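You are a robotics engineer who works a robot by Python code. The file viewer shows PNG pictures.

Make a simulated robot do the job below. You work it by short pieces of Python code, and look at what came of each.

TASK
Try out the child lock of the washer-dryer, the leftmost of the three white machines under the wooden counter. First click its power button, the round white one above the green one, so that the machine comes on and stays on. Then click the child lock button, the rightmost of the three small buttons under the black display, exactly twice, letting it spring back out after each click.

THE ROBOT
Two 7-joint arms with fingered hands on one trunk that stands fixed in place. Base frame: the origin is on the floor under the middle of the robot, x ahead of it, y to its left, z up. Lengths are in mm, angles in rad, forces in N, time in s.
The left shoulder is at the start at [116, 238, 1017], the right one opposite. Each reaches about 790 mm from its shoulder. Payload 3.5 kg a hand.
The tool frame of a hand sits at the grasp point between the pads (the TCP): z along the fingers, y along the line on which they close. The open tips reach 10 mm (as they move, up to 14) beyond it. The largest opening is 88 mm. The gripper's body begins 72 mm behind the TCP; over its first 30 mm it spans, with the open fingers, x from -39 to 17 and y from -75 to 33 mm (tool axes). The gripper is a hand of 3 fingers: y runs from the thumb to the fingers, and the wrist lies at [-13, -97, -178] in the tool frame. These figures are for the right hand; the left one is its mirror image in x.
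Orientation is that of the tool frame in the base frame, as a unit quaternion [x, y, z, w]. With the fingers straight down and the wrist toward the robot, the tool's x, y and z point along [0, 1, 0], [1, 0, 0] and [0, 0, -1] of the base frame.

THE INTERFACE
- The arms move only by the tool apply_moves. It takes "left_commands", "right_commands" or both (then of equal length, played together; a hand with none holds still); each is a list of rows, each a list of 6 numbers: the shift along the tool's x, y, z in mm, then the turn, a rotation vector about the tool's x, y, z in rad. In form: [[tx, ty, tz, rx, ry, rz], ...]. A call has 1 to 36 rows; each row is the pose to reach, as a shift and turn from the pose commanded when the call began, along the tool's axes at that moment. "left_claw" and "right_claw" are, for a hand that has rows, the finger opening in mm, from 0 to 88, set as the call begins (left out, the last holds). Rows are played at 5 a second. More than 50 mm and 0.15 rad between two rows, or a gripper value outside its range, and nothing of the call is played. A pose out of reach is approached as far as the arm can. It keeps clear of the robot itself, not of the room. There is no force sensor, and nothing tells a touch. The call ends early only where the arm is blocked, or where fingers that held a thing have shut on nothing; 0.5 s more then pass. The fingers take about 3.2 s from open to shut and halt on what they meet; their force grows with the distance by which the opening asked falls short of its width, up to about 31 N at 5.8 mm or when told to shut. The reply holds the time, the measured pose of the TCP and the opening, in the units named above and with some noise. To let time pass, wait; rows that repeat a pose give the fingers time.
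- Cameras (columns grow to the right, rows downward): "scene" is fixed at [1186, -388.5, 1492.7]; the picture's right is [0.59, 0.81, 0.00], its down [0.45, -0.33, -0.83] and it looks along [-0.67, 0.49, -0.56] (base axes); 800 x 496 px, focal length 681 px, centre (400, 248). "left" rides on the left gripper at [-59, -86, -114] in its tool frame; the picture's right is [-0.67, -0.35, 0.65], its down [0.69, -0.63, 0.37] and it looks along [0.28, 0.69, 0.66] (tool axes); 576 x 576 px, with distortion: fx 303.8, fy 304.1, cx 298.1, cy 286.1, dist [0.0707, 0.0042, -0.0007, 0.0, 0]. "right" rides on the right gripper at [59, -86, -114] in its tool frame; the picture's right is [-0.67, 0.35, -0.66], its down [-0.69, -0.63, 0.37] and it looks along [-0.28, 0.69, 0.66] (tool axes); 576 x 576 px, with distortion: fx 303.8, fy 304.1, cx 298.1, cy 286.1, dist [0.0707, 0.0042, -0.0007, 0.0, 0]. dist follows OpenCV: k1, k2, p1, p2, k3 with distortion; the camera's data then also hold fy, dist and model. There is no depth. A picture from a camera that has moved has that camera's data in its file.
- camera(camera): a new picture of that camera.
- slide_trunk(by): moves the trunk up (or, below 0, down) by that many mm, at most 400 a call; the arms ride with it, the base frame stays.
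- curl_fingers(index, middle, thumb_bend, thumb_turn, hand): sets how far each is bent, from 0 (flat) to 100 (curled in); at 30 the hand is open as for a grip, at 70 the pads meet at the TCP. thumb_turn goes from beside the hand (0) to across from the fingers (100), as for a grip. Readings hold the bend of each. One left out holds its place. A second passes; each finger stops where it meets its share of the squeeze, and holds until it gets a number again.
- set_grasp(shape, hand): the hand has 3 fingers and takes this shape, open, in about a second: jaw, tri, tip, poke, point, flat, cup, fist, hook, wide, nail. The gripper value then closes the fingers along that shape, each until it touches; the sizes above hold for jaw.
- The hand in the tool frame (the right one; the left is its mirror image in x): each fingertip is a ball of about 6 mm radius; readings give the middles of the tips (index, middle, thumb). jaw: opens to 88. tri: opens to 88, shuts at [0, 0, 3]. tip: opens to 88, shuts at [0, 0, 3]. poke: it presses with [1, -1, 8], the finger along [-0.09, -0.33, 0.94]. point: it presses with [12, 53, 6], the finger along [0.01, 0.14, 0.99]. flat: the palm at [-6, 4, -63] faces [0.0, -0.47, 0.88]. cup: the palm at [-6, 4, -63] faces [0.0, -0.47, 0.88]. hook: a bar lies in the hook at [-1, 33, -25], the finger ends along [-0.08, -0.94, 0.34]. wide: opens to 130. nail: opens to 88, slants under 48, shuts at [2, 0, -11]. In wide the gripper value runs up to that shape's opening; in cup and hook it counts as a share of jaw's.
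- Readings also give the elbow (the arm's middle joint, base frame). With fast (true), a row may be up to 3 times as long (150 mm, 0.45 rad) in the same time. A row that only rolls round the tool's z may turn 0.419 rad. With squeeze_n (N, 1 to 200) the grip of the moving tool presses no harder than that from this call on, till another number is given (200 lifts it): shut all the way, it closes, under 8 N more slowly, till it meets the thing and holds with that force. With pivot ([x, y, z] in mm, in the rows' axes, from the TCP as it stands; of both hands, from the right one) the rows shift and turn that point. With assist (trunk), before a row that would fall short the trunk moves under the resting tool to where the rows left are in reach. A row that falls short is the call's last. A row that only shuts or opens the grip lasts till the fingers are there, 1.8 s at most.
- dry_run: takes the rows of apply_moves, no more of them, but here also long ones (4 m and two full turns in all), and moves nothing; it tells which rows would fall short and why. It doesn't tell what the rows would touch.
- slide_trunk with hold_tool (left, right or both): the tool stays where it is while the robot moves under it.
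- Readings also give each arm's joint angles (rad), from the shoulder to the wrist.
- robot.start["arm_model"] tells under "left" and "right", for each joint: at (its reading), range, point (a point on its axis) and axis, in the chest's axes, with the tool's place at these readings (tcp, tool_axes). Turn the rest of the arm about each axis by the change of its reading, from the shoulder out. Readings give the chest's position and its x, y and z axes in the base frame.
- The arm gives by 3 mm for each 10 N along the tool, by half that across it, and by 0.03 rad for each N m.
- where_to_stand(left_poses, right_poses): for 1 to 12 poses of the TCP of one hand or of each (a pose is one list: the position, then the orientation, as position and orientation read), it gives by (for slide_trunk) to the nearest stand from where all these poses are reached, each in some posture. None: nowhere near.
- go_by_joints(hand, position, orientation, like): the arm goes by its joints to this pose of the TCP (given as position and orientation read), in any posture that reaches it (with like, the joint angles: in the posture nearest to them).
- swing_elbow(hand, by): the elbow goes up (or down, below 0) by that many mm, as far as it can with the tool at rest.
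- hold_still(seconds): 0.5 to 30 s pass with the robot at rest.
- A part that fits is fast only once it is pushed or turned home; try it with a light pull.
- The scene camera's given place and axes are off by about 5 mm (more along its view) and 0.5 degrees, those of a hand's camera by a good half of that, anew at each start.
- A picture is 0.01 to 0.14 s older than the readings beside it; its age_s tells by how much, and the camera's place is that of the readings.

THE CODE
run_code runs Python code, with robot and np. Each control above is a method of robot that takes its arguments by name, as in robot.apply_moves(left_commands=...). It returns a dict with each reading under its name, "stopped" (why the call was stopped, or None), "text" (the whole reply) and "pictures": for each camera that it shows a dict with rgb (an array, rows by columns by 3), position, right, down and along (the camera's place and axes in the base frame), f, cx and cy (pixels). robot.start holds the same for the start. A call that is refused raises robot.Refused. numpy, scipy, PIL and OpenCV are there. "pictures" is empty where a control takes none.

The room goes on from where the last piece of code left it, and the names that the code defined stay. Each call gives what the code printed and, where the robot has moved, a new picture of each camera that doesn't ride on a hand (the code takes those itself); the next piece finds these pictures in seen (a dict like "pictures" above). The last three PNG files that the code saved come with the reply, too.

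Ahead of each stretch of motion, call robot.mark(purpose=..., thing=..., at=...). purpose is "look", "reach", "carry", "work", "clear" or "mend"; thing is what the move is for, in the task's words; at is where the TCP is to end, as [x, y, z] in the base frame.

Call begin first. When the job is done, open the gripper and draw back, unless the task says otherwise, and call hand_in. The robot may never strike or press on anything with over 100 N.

Request:
begin()

```text
The code runs in /workdir/runs/start0.
time: 0.0
left_position: [448.8, 335.9, 1035.8]
left_orientation: [0.706, 0.708, 0.0, 0.0]
left_width: 87.7
left_shape: jaw
left_bend: [30.0, 30.0, 30.0, 97.0]
left_fingertips: [[-4.9, 49.1, 2.5], [8.6, 50.0, 3.0], [-0.5, -49.8, 0.9]]
left_joint angles: [0.92, 2.335, -0.288, 2.175, 2.29, -1.133, 0.944]
left_elbow: [86.9, 471.0, 1210.1]
right_position: [517.8, -92.8, 936.0]
right_orientation: [0.706, 0.709, -0.001, -0.001]
right_width: 87.4
right_shape: jaw
right_bend: [30.0, 30.0, 30.0, 97.0]
right_fingertips: [[4.5, 49.2, 1.7], [-9.0, 50.3, 3.4], [0.1, -49.4, 1.0]]
right_joint angles: [2.129, 1.117, -1.468, 2.161, -2.381, 1.667, -2.072]
right_elbow: [359.1, -383.8, 1149.4]
trunk travel left (down, up): [-114.0, 341.0]
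chest position: [65.3, 1.0, 1025.4]
chest axes: [[0.9528, 0.0002, -0.3037], [-0.0004, 1.0, -0.0007], [0.3037, 0.0008, 0.9528]]
at 0 s; pictures: scene
```

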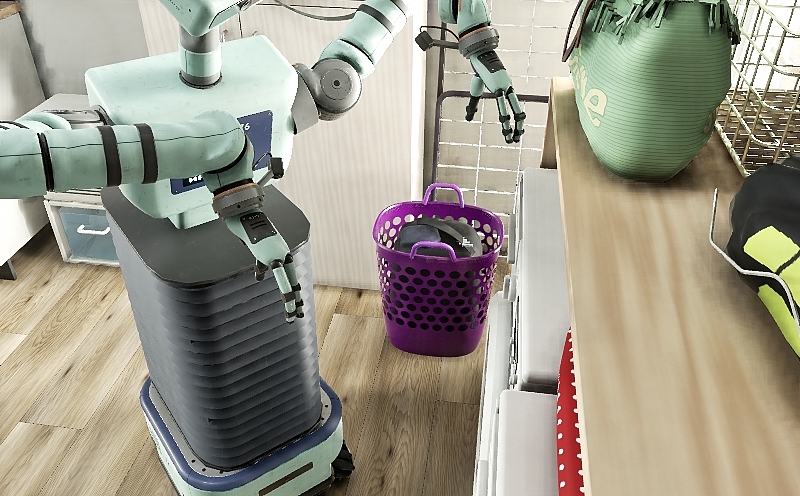

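```python
from PIL import Image
import numpy as np
print(robot.start.keys())
def save(p,name,scale=1):
    im=Image.fromarray(p['rgb'])
    if scale!=1: im=im.resize((int(im.width*scale),int(im.height*scale)),Image.LANCZOS)
    im.save(name)
P={}
for c in ['left','right','scene']:
    r=robot.camera(camera=c)
    p=r['pictures'][c];P[c]=p
    print(c,{k:v for k,v in p.items() if k!='rgb'})
    save(p,c+'0.png',2)
print(robot.start['arm_model'])
```

```text
dict_keys(['stopped', 'text', 'time', 'left_position', 'left_orientation', 'left_width', 'left_shape', 'left_bend', 'left_fingertips', 'left_joint angles', 'left_elbow', 'right_position', 'right_orientation', 'right_width', 'right_shape', 'right_bend', 'right_fingertips', 'right_joint angles', 'right_elbow', 'trunk travel left (down, up)', 'chest position', 'chest axes', 'pictures', 'arm_model'])
left {'position': array([ 365.2,  278.4, 1149.6]), 'right': array([-0.3475, -0.6705, -0.6556]), 'down': array([-0.6303,  0.6846, -0.3661]), 'along': array([ 0.6942,  0.286 , -0.6605]), 'f': 303.8, 'cx': 298.1, 'cy': 286.1, 'fy': 304.1, 'dist': array([ 0.0707,  0.0042, -0.0007,  0.    ,  0.    ]), 'model': 'radial', 'age_s': 0.02}
right {'position': array([ 430.3,  -34.2, 1050.2]), 'right': array([ 0.3509, -0.6686,  0.6556]), 'down': array([-0.6289, -0.687 , -0.364 ]), 'along': array([ 0.6938, -0.2845, -0.6616]), 'f': 303.8, 'cx': 298.1, 'cy': 286.1, 'fy': 304.1, 'dist': array([ 0.0707,  0.0042, -0.0007,  0.    ,  0.    ]), 'model': 'radial', 'age_s': 0.025}
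scene {'position': array([1186. , -388.5, 1492.7]), 'right': array([0.5898, 0.8075, 0.    ]), 'down': array([ 0.4542, -0.3317, -0.8268]), 'along': array([-0.6677,  0.4877, -0.5624]), 'f': 681.4, 'cx': 400.0, 'cy': 248.0, 'age_s': 0.055}
{'left': {'at': [0.91961, 2.33508, -0.28815, 2.17503, 2.28917, -1.13342, 0.94405], 'range': [[-1.15192, 2.96706], [-0.40143, 2.56563], [-2.56563, 2.56563], [0.03491, 2.51327], [-2.86234, 2.86234], [-2.86234, 2.86234], [-3.00197, 3.00197]], 'point': [[35.9, 172.3, 0.5], [51.7, 237.3, 8.1], [19.4, 307.2, 55.3], [-33.6, 468.6, 183.4], [48.1, 441.4, 225.7], [212.6, 346.6, 267.4], [257.6, 346.7, 235.8]], 'axis': [[0.0013, -0.9551, -0.2962], [0.6033, -0.2354, 0.7619], [0.3582, -0.7736, -0.5227], [0.5116, 0.6309, -0.5832], [-0.8462, 0.4877, -0.2148], [-0.8119, -0.5091, -0.2858], [-0.8178, -0.0014, 0.5755]], 'slides': [False, False, False, False, False, False, False], 'tcp': [359.4, 334.2, 127.9], 'tool_axes': [[-0.0015, 1.0, 0.0002], [0.9518, 0.0014, 0.3067], [0.3067, 0.0007, -0.9518]]}, 'right': {'at': [2.12843, 1.11701, -1.46765, 2.16037, -2.38098, 1.66696, -2.0724], 'range': [[-1.15192, 2.96706], [-0.40143, 2.56563], [-2.56563, 2.56563], [0.03491, 2.51327], [-2.86234, 2.86234], [-2.86234, 2.86234], [-3.00197, 3.00197]], 'point': [[36.0, -173.7, 0.2], [52.8, -232.2, 29.3], [105.1, -285.4, 80.2], [243.2, -387.0, 206.2], [279.3, -298.4, 214.2], [307.2, -107.1, 194.0], [352.1, -107.0, 162.3]], 'axis': [[-0.0009, -0.9555, 0.2949], [0.5323, -0.2501, -0.8088], [0.5787, -0.5898, 0.5632], [-0.593, 0.1697, 0.7871], [0.1436, 0.9842, -0.1041], [-0.0292, 0.4164, -0.9087], [0.8173, 0.0009, -0.5762]], 'slides': [False, False, False, False, False, False, False], 'tcp': [453.8, -94.2, 54.4], 'tool_axes': [[-0.0011, 1.0, 0.0001], [0.9521, 0.001, 0.3059], [0.3059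, 0.0004, -0.9521]]}}
at 0 s; pictures: left0.png, right0.png, scene0.png
```

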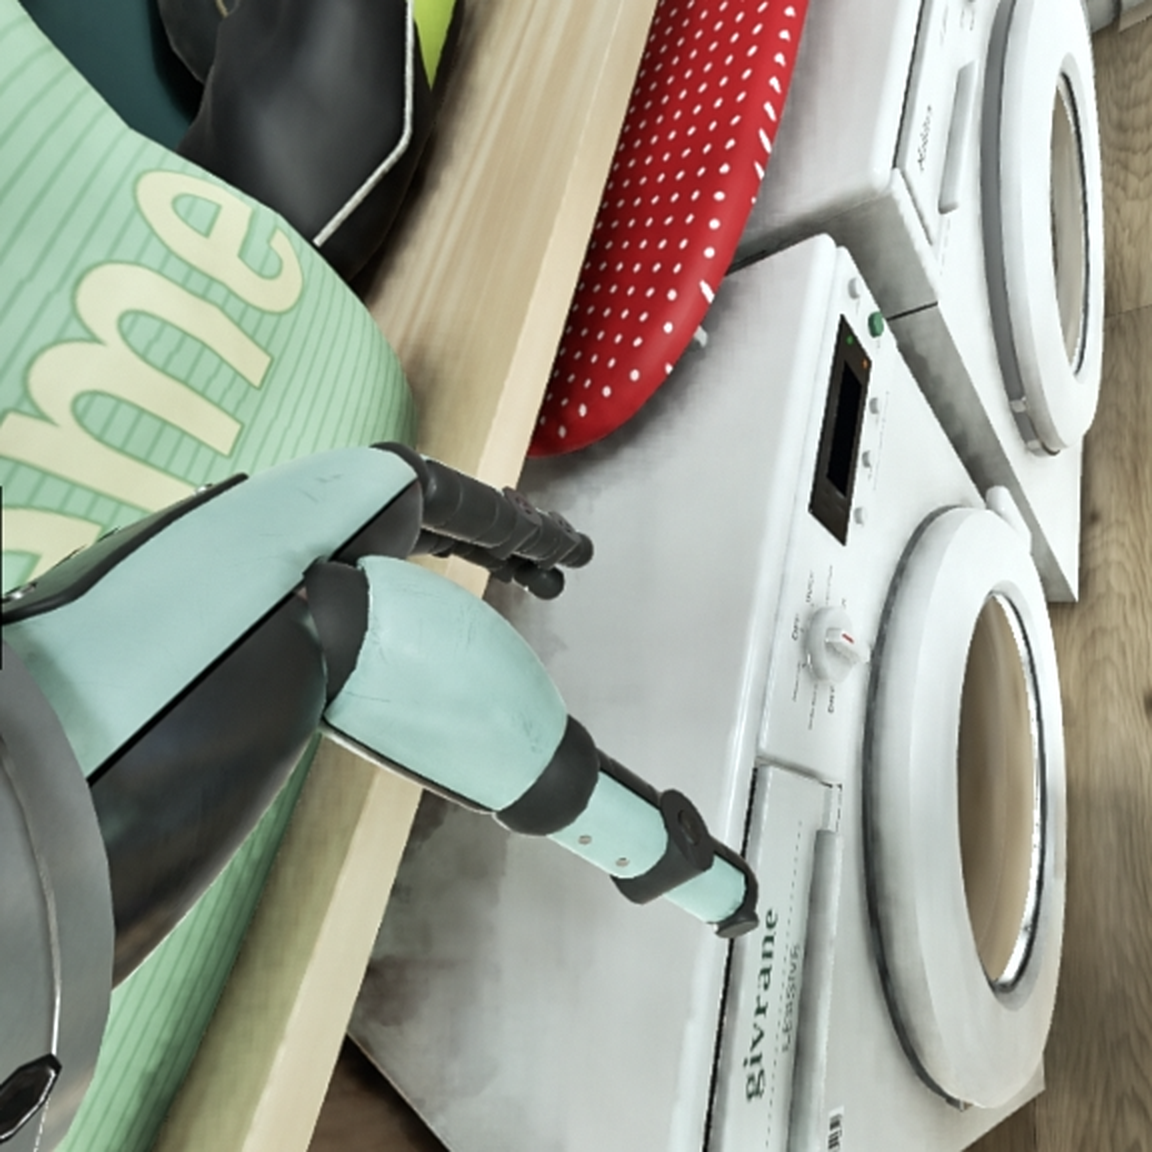

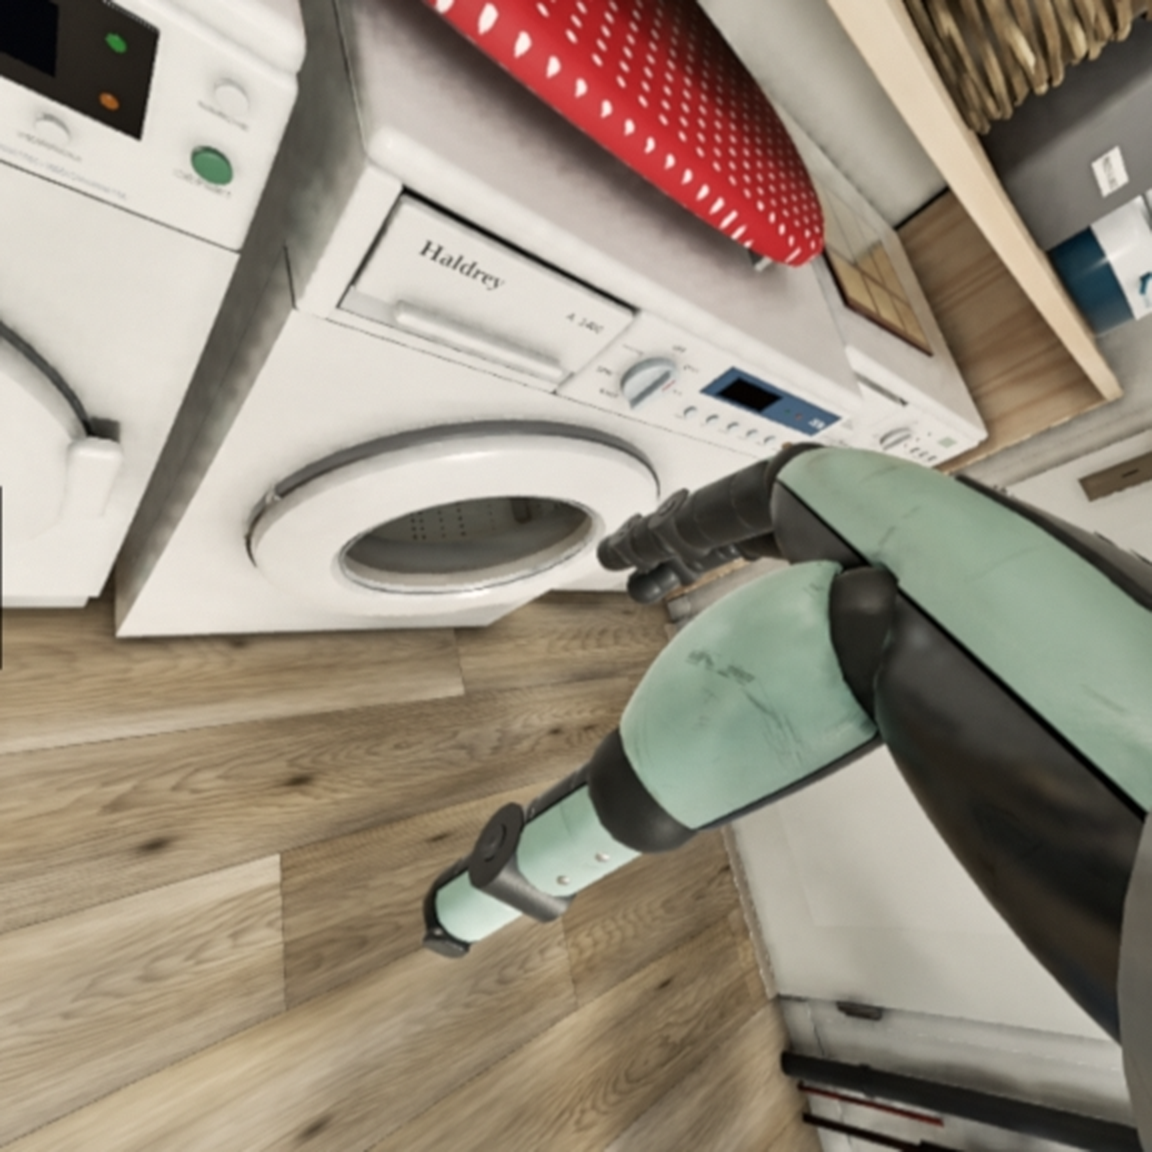

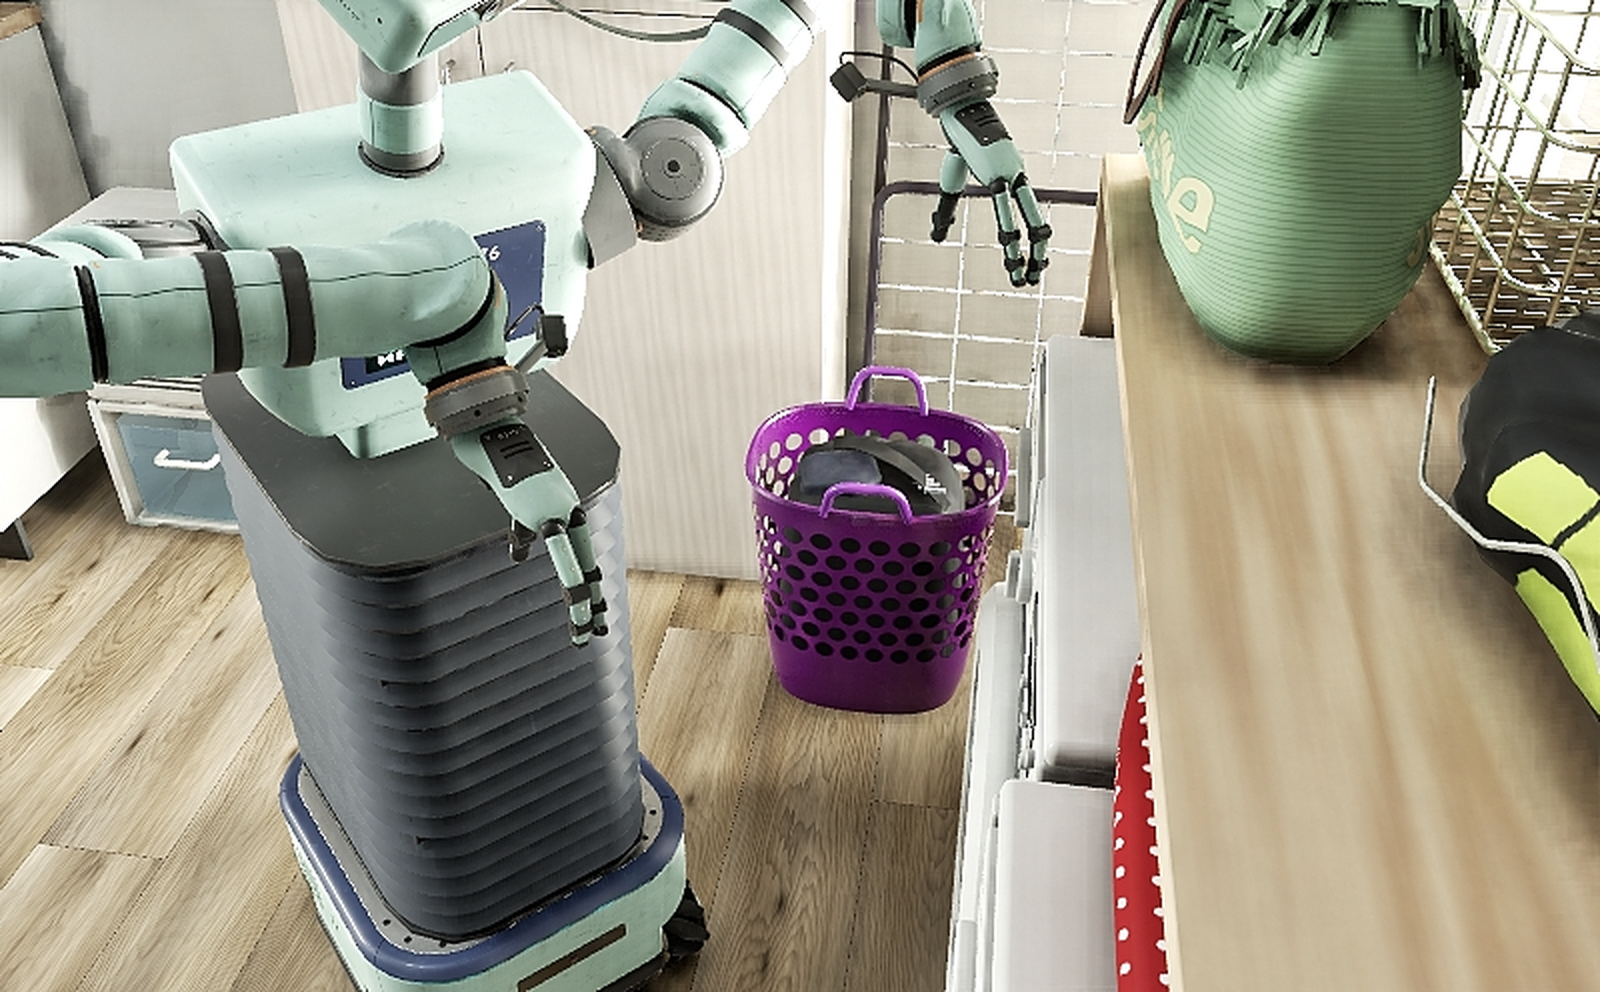

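```python
import cv2
from PIL import ImageDraw
def crop(p,box,name,s=8,grid=10):
    im=Image.fromarray(p['rgb']).crop(box)
    im=im.resize((im.width*s,im.height*s),Image.BICUBIC)
    d=ImageDraw.Draw(im)
    if grid:
        for x in range((box[0]//grid+1)*grid,box[2],grid):
            X=(x-box[0]+.5)*s; d.line([(X,0),(X,8)],fill=(255,0,0)); d.text((X-8,10),str(x),fill=(255,0,0))
        for y in range((box[1]//grid+1)*grid,box[3],grid):
            Y=(y-box[1]+.5)*s; d.line([(0,Y),(8,Y)],fill=(255,0,0)); d.text((10,Y-5),str(y),fill=(255,0,0))
    im.save(name)
crop(P['left'],(380,110,470,280),'a.png',8)
crop(P['right'],(0,0,160,130),'b.png',8)
crop(P['scene'],(470,260,580,420),'c.png',8)
```

```text
at 0 s; pictures: a.png, b.png, c.png
```

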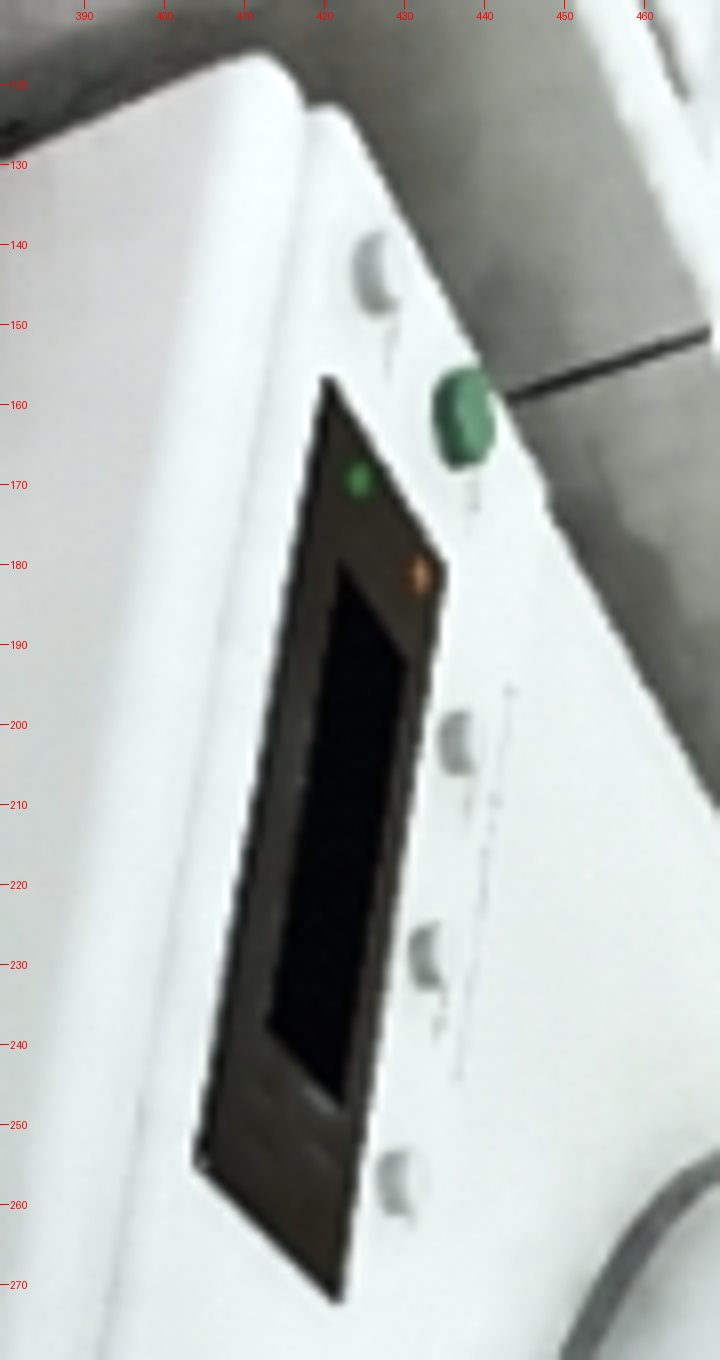

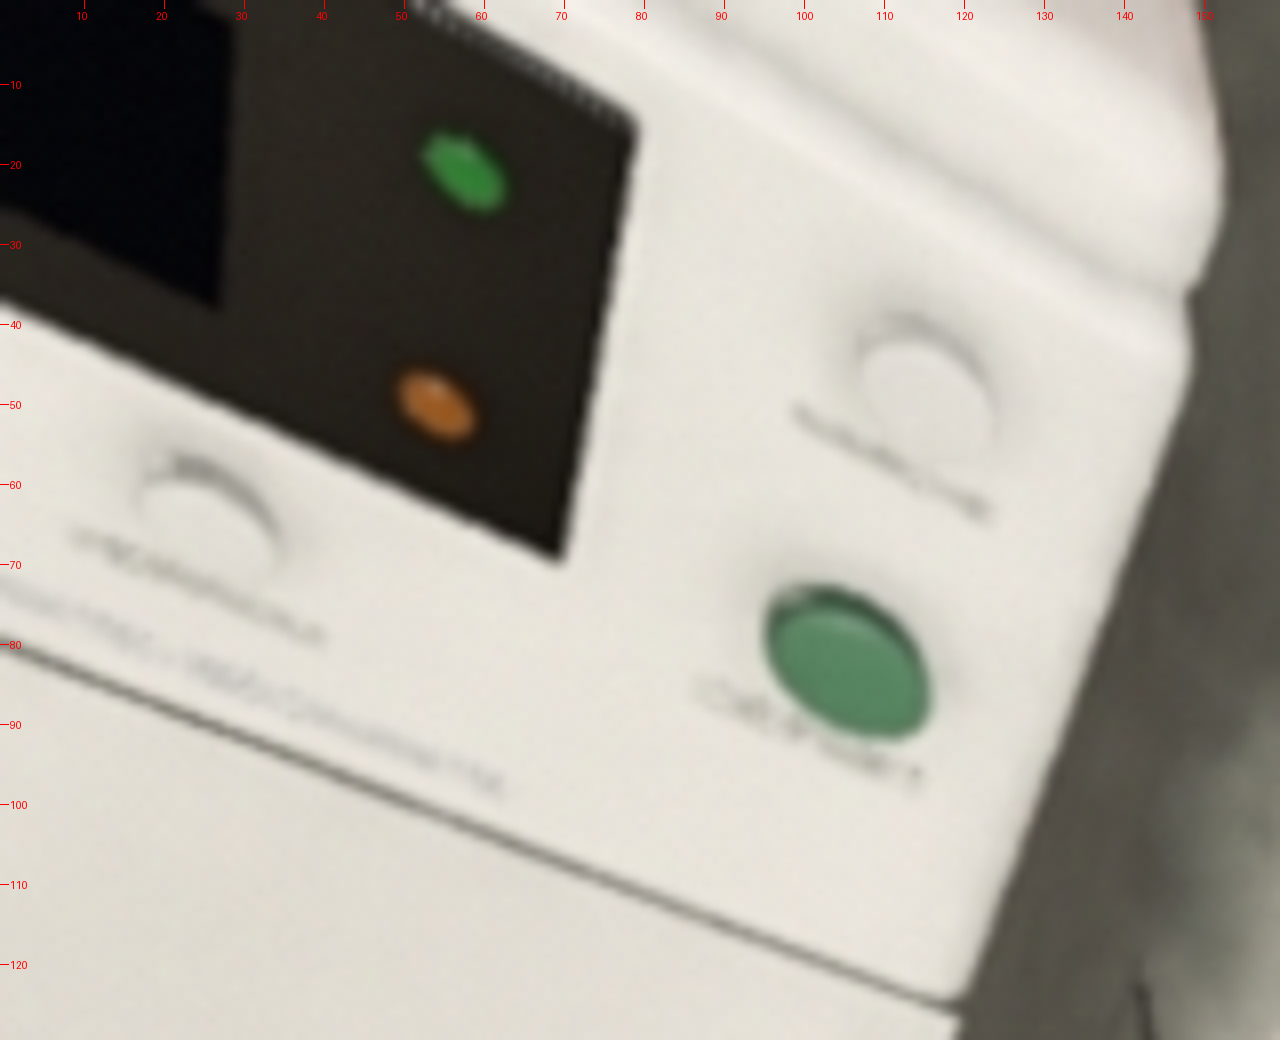

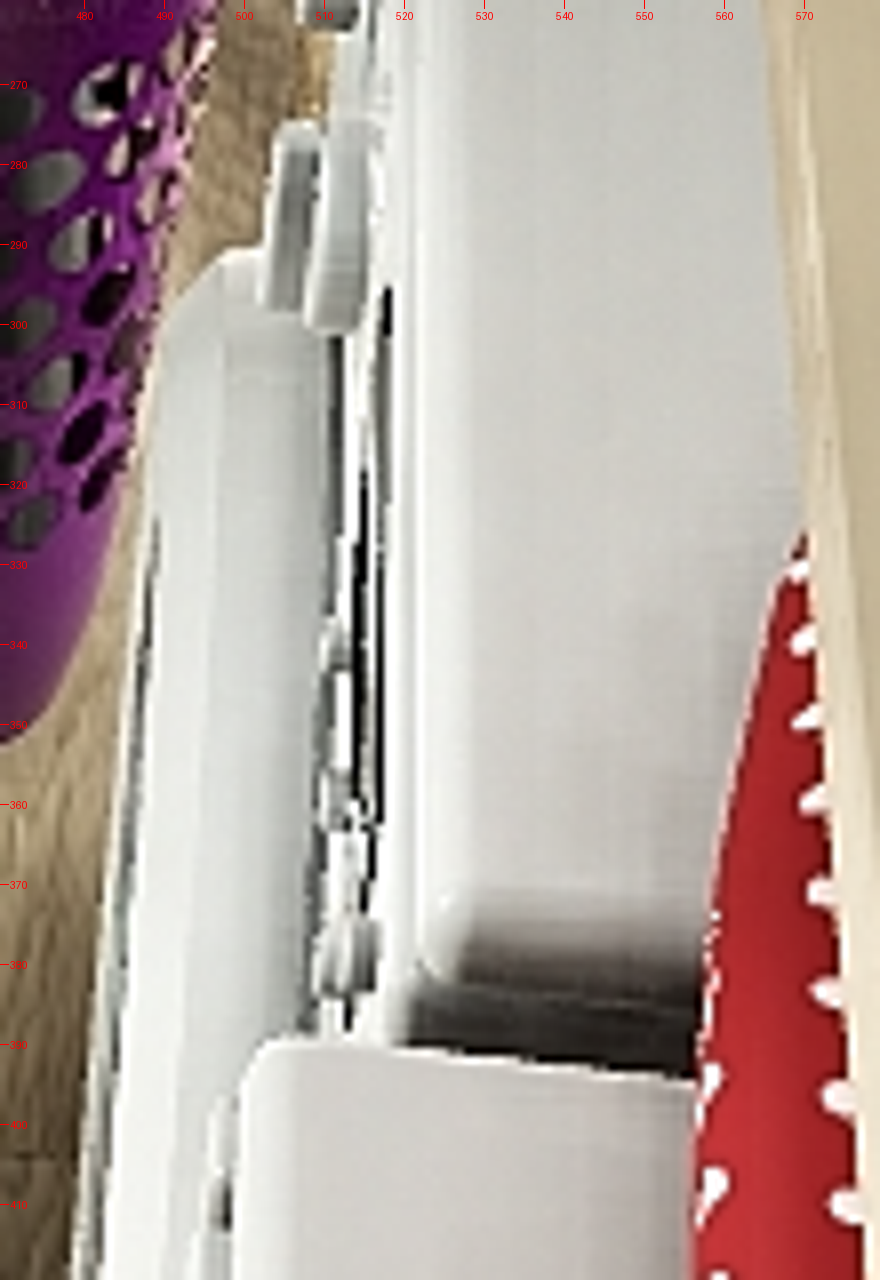

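```python
np.set_printoptions(precision=3,suppress=True,linewidth=150)
def ray(p,uv):
    if 'dist' in p:
        K=np.array([[p['f'],0,p['cx']],[0,p['fy'],p['cy']],[0,0,1.]])
        x,y=cv2.undistortPointsIter(np.array([[uv]],float),K,np.array(p['dist'],float),None,None,(3,100,1e-9))[0,0]
    else: x,y=(uv[0]-p['cx'])/p['f'],(uv[1]-p['cy'])/p['f']
    d=p['along']+x*p['right']+y*p['down']
    return np.array(p['position'],float),d/np.linalg.norm(d)
def proj(p,X):
    v=np.array(X,float)-p['position']; c=np.array([v@p['right'],v@p['down'],v@p['along']])
    if 'dist' in p:
        K=np.array([[p['f'],0,p['cx']],[0,p['fy'],p['cy']],[0,0,1.]])
        return cv2.projectPoints(c[None],np.zeros(3),np.zeros(3),K,np.array(p['dist'],float))[0][0,0]
    return np.array([p['cx']+p['f']*c[0]/c[2],p['cy']+p['f']*c[1]/c[2]])
def tri(rs):
    A=np.zeros((3,3));b=np.zeros(3)
    for o,d in rs:
        M=np.eye(3)-np.outer(d,d);A+=M;b+=M@o
    X=np.linalg.solve(A,b)
    return X,[round(float(np.linalg.norm(np.cross(X-o,d))),2) for o,d in rs]
def c2p(xy,box,s=8): return (xy[0]/s-.5+box[0],xy[1]/s-.5+box[1])
pts={'gled':((359,480),(464,172)),'oled':((421,575),(437,405)),'dTR':((327,374),(640,120)),'dBR':((447,567),(564,567)),'inBR':((407,661),(220,310)),
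'green':((475,415),(847,673)),'power':((388,272),(926,402)),'lock':((469,742),(208,528))}
X0={}
for k,(a,b) in pts.items():
    X,e=tri([ray(P['left'],c2p(a,(380,110))),ray(P['right'],c2p(b,(0,0)))]);X0[k]=X
    print(k,X,e,proj(P['scene'],X))
def onz(p,uv,z):
    o,d=ray(p,uv);return o+d*(z-o[2])/d[2]
a=onz(P['left'],c2p((194,1163),(380,110)),X0['dTR'][2]);b=onz(P['left'],c2p((341,1305),(380,110)),X0['dBR'][2])
print(a,b,a-X0['dTR'],b-X0['dBR'])
# top edge in scene
e1=onz(P['scene'],(523,170),850);e2=onz(P['scene'],(521,380),850);print(e1,e2,(e1-e2)/np.linalg.norm(e1-e2))
e1=onz(P['left'],(835/2,248/2),840);e2=onz(P['left'],(706/2,1150/2),840);print(e1,e2,(e1-e2)/np.linalg.norm(e1-e2))
```

```text
gled [696.068 176.066 814.662] [2.69, 2.69] [515.616 352.453]
oled [695.699 175.729 787.427] [2.59, 2.59] [513.5   366.162]
dTR [706.449 168.807 828.075] [2.22, 2.22] [517.957 351.603]
dBR [706.011 168.306 772.932] [2.57, 2.57] [513.829 379.517]
inBR [684.451 188.012 785.78 ] [2.9, 2.9] [514.093 359.222]
green [721.992 146.813 779.586] [2.53, 2.53] [511.184 389.116]
power [723.699 147.401 817.827] [2.64, 2.64] [514.866 370.167]
lock [683.439 187.084 759.3  ] [2.81, 2.81] [511.525 371.989]
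[606.971 272.872 828.075] [606.162 272.419 772.932] [-99.478 104.064   0.   ] [-99.849 104.113   0.   ]
[343.422 534.052 850.   ] [763.522 115.682 850.   ] [-0.709  0.706  0.   ]
[746.16  139.501 840.   ] [384.899 499.378 840.   ] [ 0.708 -0.706  0.   ]
at 0 s; pictures: none, as the robot has not moved
```

```python
from scipy.spatial.transform import Rotation as Ro
from scipy.optimize import least_squares
S=robot.start
n=np.array([.7071,.7071,0]);u=np.array([.7071,-.7071,0]);up=np.array([0,0,1.])
def fk(hand,q,rd=S,full=False):
    m=S['arm_model'][hand]
    R=np.eye(3);t=np.zeros(3);pts=[]
    for i in range(7):
        p=np.array(m['point'][i]);a=np.array(m['axis'][i]);a=a/np.linalg.norm(a)
        pts.append(R@p+t)
        Ri=Ro.from_rotvec(a*(q[i]-m['at'][i])).as_matrix()
        t=R@(p-Ri@p)+t;R=R@Ri
    C=np.array(rd['chest axes']).T;c=np.array(rd['chest position'])
    pos=C@(R@np.array(m['tcp'])+t)+c;Rt=C@R@np.array(m['tool_axes']).T
    if full: return pos,Rt,[C@x+c for x in pts]
    return pos,Rt
print(fk('right',S['right_joint angles'],full=True))
def ik(hand,pos,R,q0,rd=S):
    rg=np.array(S['arm_model'][hand]['range'])
    def f(q):
        p,Rt=fk(hand,q,rd)
        return np.r_[p-pos,300*Ro.from_matrix(Rt@R.T).as_rotvec(),.5*(q-q0)]
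    s=least_squares(f,np.clip(q0,rg[:,0]+.06,rg[:,1]-.06),bounds=(rg[:,0]+.05,rg[:,1]-.05))
    return s.x,np.linalg.norm(s.fun[:6])
def ori(yaw,pitch,roll):
    # tool z: heading yaw, pitched down by pitch; y up at roll 0
    y,p,r=np.radians([yaw,pitch,roll])
    z=np.array([np.cos(y)*np.cos(p),np.sin(y)*np.cos(p),-np.sin(p)])
    x=np.array([-np.sin(y),np.cos(y),0]);yy=np.cross(z,x)
    return np.c_[x,yy,z]@Ro.from_rotvec([0,0,r]).as_matrix()
for hand in ['right','left']:
    q0=np.array(S[hand+'_joint angles']);sg=1 if hand=='right' else -1
    R0=Ro.from_quat(S[hand+'_orientation']).as_matrix()
    for yaw in [25,45]:
      for pitch in [0,20]:
        for roll in [-90,-45,0,45,90,135]:
            R=ori(yaw,pitch,roll*sg)
            out=[]
            for k in ['power','lock']:
                q,e=ik(hand,X0[k]+5*n-R@np.array([sg,-1,8]),R,q0);out.append((q,e))
            fd=R@np.array([-.09*sg,-.33,.94])
            print(hand,yaw,pitch,roll*sg,'err %.1f %.1f'%(out[0][1],out[1][1]),'finger ang %.0f'%np.degrees(np.arccos(fd@n)),'turn %.2f'%Ro.from_matrix(R@R0.T).magnitude(),out[0][0].round(2),'dq %.2f'%np.linalg.norm(out[0][0]-q0))
```

```text
(array([514.075, -93.012, 939.519]), array([[-0.002,  1.   ,  0.003],
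       [ 1.   ,  0.002, -0.   ],
       [-0.   ,  0.003, -1.   ]]), [array([  99.731, -172.693, 1014.779]), array([ 124.596, -231.163, 1037.455]), array([ 189.899, -284.302, 1070.139]), array([ 359.765, -385.751, 1148.4  ]), array([ 396.5  , -297.115, 1144.968]), array([ 416.758, -105.825, 1117.041]), array([ 449.922, -105.74 , 1073.209])])
right 25 0 -90 err 81.7 106.6 finger ang 40 turn 2.36 [ 1.72 -0.   -1.45  0.08 -2.81 -0.87 -2.95] dq 3.62
right 25 0 -45 err 54.0 82.2 finger ang 39 turn 1.91 [ 1.48 -0.06 -0.57  0.08 -2.81 -1.2  -2.95] dq 4.01
right 25 0 0 err 18.4 210.4 finger ang 32 turn 1.62 [ 1.35 -0.28  0.1   0.19 -2.81 -1.22 -2.95] dq 4.26
right 25 0 45 err 106.1 128.6 finger ang 20 turn 1.60 [ 1.81 -0.35 -2.52  0.21 -2.81  1.25 -0.44] dq 3.19
right 25 0 90 err 9.2 43.3 finger ang 5 turn 1.87 [ 1.76 -0.35 -2.43  0.28 -2.81  1.33  0.18] dq 3.49
right 25 0 135 err 0.0 1.4 finger ang 10 turn 2.31 [ 1.89 -0.07 -1.87  0.7  -2.81  1.21  0.61] dq 3.37
right 25 20 -90 err 15.1 34.4 finger ang 42 turn 2.23 [ 1.79  0.3  -1.66  0.78 -2.81 -0.34 -2.95] dq 2.78
right 25 20 -45 err 37.9 45.5 finger ang 48 turn 1.67 [ 1.46  0.09 -0.91  0.5  -2.81 -0.52 -2.95] dq 3.22
right 25 20 0 err 37.3 127.0 finger ang 46 turn 1.29 [ 1.48 -0.23  0.03  0.08 -2.81 -0.89 -2.95] dq 4.04
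right 25 20 45 err 30.8 46.6 finger ang 38 turn 1.27 [ 1.92 -0.28 -2.52  0.5  -2.81  1.27 -0.47] dq 2.96
right 25 20 90 err 0.0 17.0 finger ang 24 turn 1.62 [ 1.89 -0.23 -2.02  0.46 -2.81  1.36 -0.25] dq 2.94
right 25 20 135 err 0.0 7.9 finger ang 10 turn 2.17 [ 1.86 -0.17 -1.41  0.41 -2.76  1.33 -0.1 ] dq 2.99
right 45 0 -90 err 43.6 72.1 finger ang 20 turn 2.59 [ 1.66  0.06 -1.26  0.08 -2.81 -1.3  -2.95] dq 3.94
right 45 0 -45 err 28.4 36.1 finger ang 20 turn 2.09 [ 1.51  0.03 -1.51  0.2  -1.92 -1.33 -2.9 ] dq 3.91
right 45 0 0 err 25.7 41.0 finger ang 20 turn 1.72 [ 1.45 -0.07 -1.49  0.2  -1.42 -1.32 -2.59] dq 3.98
right 45 0 45 err 4.7 25.2 finger ang 20 turn 1.57 [ 1.44 -0.19 -1.2   0.2  -1.21 -1.14 -2.38] dq 3.93
right 45 0 90 err 34.6 40.2 finger ang 20 turn 1.72 [ 1.95 -0.2  -2.52  0.63 -2.81  1.08  0.52] dq 3.53
right 45 0 135 err 0.0 0.0 finger ang 20 turn 2.10 [ 2.03  0.12 -2.13  1.02 -2.81  0.8   0.97] dq 3.60
right 45 20 -90 err 8.4 3.8 finger ang 24 turn 2.50 [ 1.74  0.09 -1.63  0.2  -2.73 -1.13 -2.75] dq 3.67
right 45 20 -45 err 0.1 2.5 finger ang 34 turn 1.91 [ 1.59  0.09 -1.37  0.26 -2.43 -1.01 -2.62] dq 3.53
right 45 20 0 err 0.0 0.0 finger ang 40 turn 1.43 [ 1.29  0.1  -0.8   0.71 -2.36 -0.54 -2.88] dq 3.13
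right 45 20 45 err 35.4 84.4 finger ang 39 turn 1.22 [ 1.52 -0.26 -0.15  0.08 -2.27 -0.7  -2.68] dq 3.78
right 45 20 90 err 0.0 0.0 finger ang 32 turn 1.43 [ 2.08  0.01 -2.29  0.96 -2.81  1.04  0.21] dq 3.02
right 45 20 135 err 0.0 0.0 finger ang 20 turn 1.91 [ 1.74  0.13 -1.31  0.88 -2.81  1.2  -0.25] dq 2.55
left 25 0 90 err 0.0 0.0 finger ang 5 turn 1.86 [ 1.28  0.85 -1.29  1.62 -0.3  -1.04  0.63] dq 3.23
left 25 0 45 err 0.0 0.0 finger ang 10 turn 1.60 [ 1.36  0.7  -1.57  1.37 -0.47 -1.63  1.89] dq 3.73
left 25 0 0 err 0.0 0.0 finger ang 24 turn 1.62 [ 1.33  0.41 -1.51  0.97 -0.18 -2.14  2.86] dq 4.20
left 25 0 -45 err 34.2 44.2 finger ang 34 turn 1.90 [ 0.98 -0.16 -0.06  0.95 -1.57 -1.54  2.95] dq 5.18
left 25 0 -90 err 0.0 0.0 finger ang 40 turn 2.36 [ 1.32 -0.1  -0.3   0.53  1.2   2.03 -0.55] dq 4.71
left 25 0 -135 err 266.5 246.9 finger ang 39 turn 2.89 [-1.1   2.52  1.03  2.16  2.81  1.82  0.88] dq 3.86
left 25 20 90 err 0.0 0.0 finger ang 14 turn 1.62 [ 1.24  0.87 -1.04  1.67  0.24 -0.93  0.25] dq 2.79
left 25 20 45 err 0.0 0.0 finger ang 29 turn 1.27 [ 1.25  0.78 -1.24  1.59 -0.28 -1.33  1.53] dq 3.28
left 25 20 0 err 0.0 0.0 finger ang 41 turn 1.29 [ 1.3   0.55 -1.29  1.33 -0.09 -1.95  2.49] dq 3.71
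left 25 20 -45 err 0.0 0.0 finger ang 47 turn 1.67 [ 1.16  0.13 -0.65  0.99 -0.43 -2.01  2.95] dq 4.32
left 25 20 -90 err 265.7 249.7 finger ang 47 turn 2.23 [-1.1   2.52  1.18  2.13  2.81  2.18 -0.31] dq 4.37
left 25 20 -135 err 301.5 274.7 finger ang 38 turn 2.85 [-1.1   2.52  0.96  2.22  2.81  1.78  0.93] dq 3.80
left 45 0 90 err 176.7 170.2 finger ang 20 turn 1.72 [-1.1   2.52  1.09  1.98  0.18 -1.15  1.  ] dq 3.24
left 45 0 45 err 220.4 219.5 finger ang 20 turn 1.57 [-1.1   2.52  1.01  2.01  0.07 -1.57  1.9 ] dq 3.44
left 45 0 0 err 280.6 0.0 finger ang 20 turn 1.72 [-1.1   2.52  1.01  2.04  0.39 -2.06  2.78] dq 3.70
left 45 0 -45 err 71.8 74.4 finger ang 20 turn 2.09 [ 1.12 -0.24  0.14  0.8  -1.57 -1.83  2.95] dq 5.31
left 45 0 -90 err 159.6 157.8 finger ang 20 turn 2.59 [ 1.06 -0.35  0.27  1.3  -1.3  -1.59  2.95] dq 5.04
left 45 0 -135 err 318.7 303.4 finger ang 20 turn 3.14 [-1.1   2.52  1.25  2.17  2.81  2.42  0.45] dq 4.43
left 45 20 90 err 150.6 0.0 finger ang 24 turn 1.43 [-1.1   2.52  1.17  1.92  0.41 -0.96  0.97] dq 3.14
left 45 20 45 err 190.8 183.6 finger ang 34 turn 1.22 [-1.1   2.52  1.1   1.99  0.31 -1.42  1.91] dq 3.32
left 45 20 0 err 248.9 0.0 finger ang 40 turn 1.42 [-1.1   2.52  1.12  2.03  0.62 -1.89  2.74] dq 3.56
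left 45 20 -45 err 319.9 19.2 finger ang 39 turn 1.90 [-1.1   2.52  1.32  1.83  1.   -1.79  2.95] dq 3.60
left 45 20 -90 err 122.0 112.8 finger ang 32 turn 2.50 [ 1.26 -0.35  0.46  1.14 -1.12 -1.77  2.95] dq 5.00
left 45 20 -135 err 335.9 324.6 finger ang 20 turn 3.14 [-1.1   2.52  1.47  2.12  2.81  2.81 -0.06] dq 4.91
at 0 s; pictures: none, as the robot has not moved
```

```python
def rows_to(p0,R0,poses):
    return [list(map(float,np.r_[R0.T@(p-p0),Ro.from_matrix(R0.T@R).as_rotvec()])) for p,R in poses]
pR0=np.array(S['right_position']);RR0=Ro.from_quat(S['right_orientation']).as_matrix()
TIP={'poke':np.array([1,-1,8.]),'point':np.array([12,53,6.])}
FD={'poke':np.array([-.09,-.33,.94]),'point':np.array([.01,.14,.99])}
for sh,cands in [('point',[(45,20,0),(45,30,0),(55,25,45),(60,10,90),(50,10,90),(55,0,135)]),('poke',[(45,10,0),(40,10,45),(35,10,90),(40,15,135)])]:
  for c in cands:
    R=ori(*c);t=R@TIP[sh]
    poses=[(X0['power']-100*n-t,R),(X0['power']+6*n-t,R),(X0['power']-25*n-t,R),(X0['lock']-25*n-t,R),(X0['lock']+6*n-t,R)]
    r=robot.dry_run(right_commands=rows_to(pR0,RR0,poses))
    w=robot.where_to_stand(right_poses=[list(map(float,np.r_[p,Ro.from_matrix(R).as_quat()])) for p,R in poses])
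    print(sh,c,'ang %.0f'%np.degrees(np.arccos((R@FD[sh])@n)),'\n  ',r['text'],'\n  ',w['text'])
```

```text
point (45, 20, 0) ang 12 
   right hand would fall short: row 1, 2, 3, 4, 5 (row 1: joint 5 at its end (1 is at the shoulder); short by 183.0 mm and 1.03 rad; the last pose is in reach with the trunk moved by -50.0 mm; with assist the robot looks for a place from which the rows are in reach)
right fingertips at the last pose, as now bent (base frame): [[688.0, 181.0, 759.0], [699.0, 172.0, 760.0], [667.0, 153.0, 666.0]] 
   by: -100.0
point (45, 30, 0) ang 22 
   right hand would fall short: row 1, 2, 3, 4, 5 (row 1: joint 5 at its end (1 is at the shoulder); short by 168.0 mm and 0.873 rad; another posture of the arm reaches the last pose; with assist the robot looks for a place from which the rows are in reach)
right fingertips at the last pose, as now bent (base frame): [[688.0, 181.0, 760.0], [699.0, 172.0, 760.0], [656.0, 142.0, 674.0]] 
   by: -100.0
point (55, 25, 45) ang 19 
   right hand would fall short: row 1, 2, 3, 4, 5 (row 1: joint 5 at its end (1 is at the shoulder); short by 161.0 mm and 0.733 rad; another posture of the arm reaches the last pose; with assist the robot looks for a place from which the rows are in reach)
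right fingertips at the last pose, as now bent (base frame): [[685.0, 183.0, 756.0], [692.0, 174.0, 747.0], [612.0, 195.0, 690.0]] 
   by: -100.0
point (60, 10, 90) ang 12 
   right hand would fall short: row 1, 2, 3, 4, 5 (row 1: joint 5 at its end (1 is at the shoulder); short by 135.0 mm and 0.803 rad; another posture of the arm reaches the last pose; with assist the robot looks for a place from which the rows are in reach)
right fingertips at the last pose, as now bent (base frame): [[681.0, 187.0, 755.0], [681.0, 186.0, 741.0], [594.0, 236.0, 750.0]] 
   by: -100.0
point (50, 10, 90) ang 10 
   right hand would fall short: row 1, 2, 3, 4, 5 (row 1: joint 5 at its end (1 is at the shoulder); short by 144.0 mm and 0.873 rad; another posture of the arm reaches the last pose; with assist the robot looks for a place from which the rows are in reach)
right fingertips at the last pose, as now bent (base frame): [[681.0, 189.0, 755.0], [680.0, 187.0, 741.0], [604.0, 251.0, 750.0]] 
   by: -100.0
point (55, 0, 135) ang 7 
   right hand would fall short: row 1, 2, 3, 4, 5 (row 1: joint 5 at its end (1 is at the shoulder); short by 65.0 mm and 0.576 rad; another posture of the arm reaches the last pose; with assist the robot looks for a place from which the rows are in reach)
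right fingertips at the last pose, as now bent (base frame): [[678.0, 191.0, 759.0], [671.0, 197.0, 749.0], [617.0, 233.0, 825.0]] 
   by: -100.0
poke (45, 10, 0) ang 30 
   right hand would fall short: row 1, 2, 3, 4, 5 (row 1: joint 5 at its end (1 is at the shoulder); short by 174.0 mm and 1.152 rad; the last pose is in reach with the trunk moved by -100.0 mm; with assist the robot looks for a place from which the rows are in reach)
right fingertips at the last pose, as now bent (base frame): [[686.0, 195.0, 812.0], [697.0, 186.0, 812.0], [677.0, 178.0, 714.0]] 
   by: -100.0
poke (40, 10, 45) ang 28 
   right hand would fall short: row 1, 2, 3, 4, 5 (row 1: joint 5 at its end (1 is at the shoulder); short by 163.0 mm and 0.96 rad; the last pose is in reach with the trunk moved by -50.0 mm; with assist the robot looks for a place from which the rows are in reach)
right fingertips at the last pose, as now bent (base frame): [[708.0, 165.0, 800.0], [715.0, 157.0, 791.0], [655.0, 208.0, 728.0]] 
   by: None
poke (35, 10, 90) ang 18 
   right hand would fall short: row 1, 2, 3, 4, 5 (row 1: joint 3, 5 at its end (1 is at the shoulder); short by 123.0 mm and 0.855 rad; the last pose is in reach with the trunk moved by -50.0 mm; with assist the robot looks for a place from which the rows are in reach)
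right fingertips at the last pose, as now bent (base frame): [[711.0, 146.0, 766.0], [711.0, 144.0, 752.0], [653.0, 226.0, 761.0]] 
   by: -100.0
poke (40, 15, 135) ang 13 
   every row is in reach
right fingertips at the last pose, as now bent (base frame): [[701.0, 151.0, 731.0], [693.0, 157.0, 721.0], [666.0, 218.0, 796.0]] 
   by: -100.0
at 0 s; pictures: scene
```

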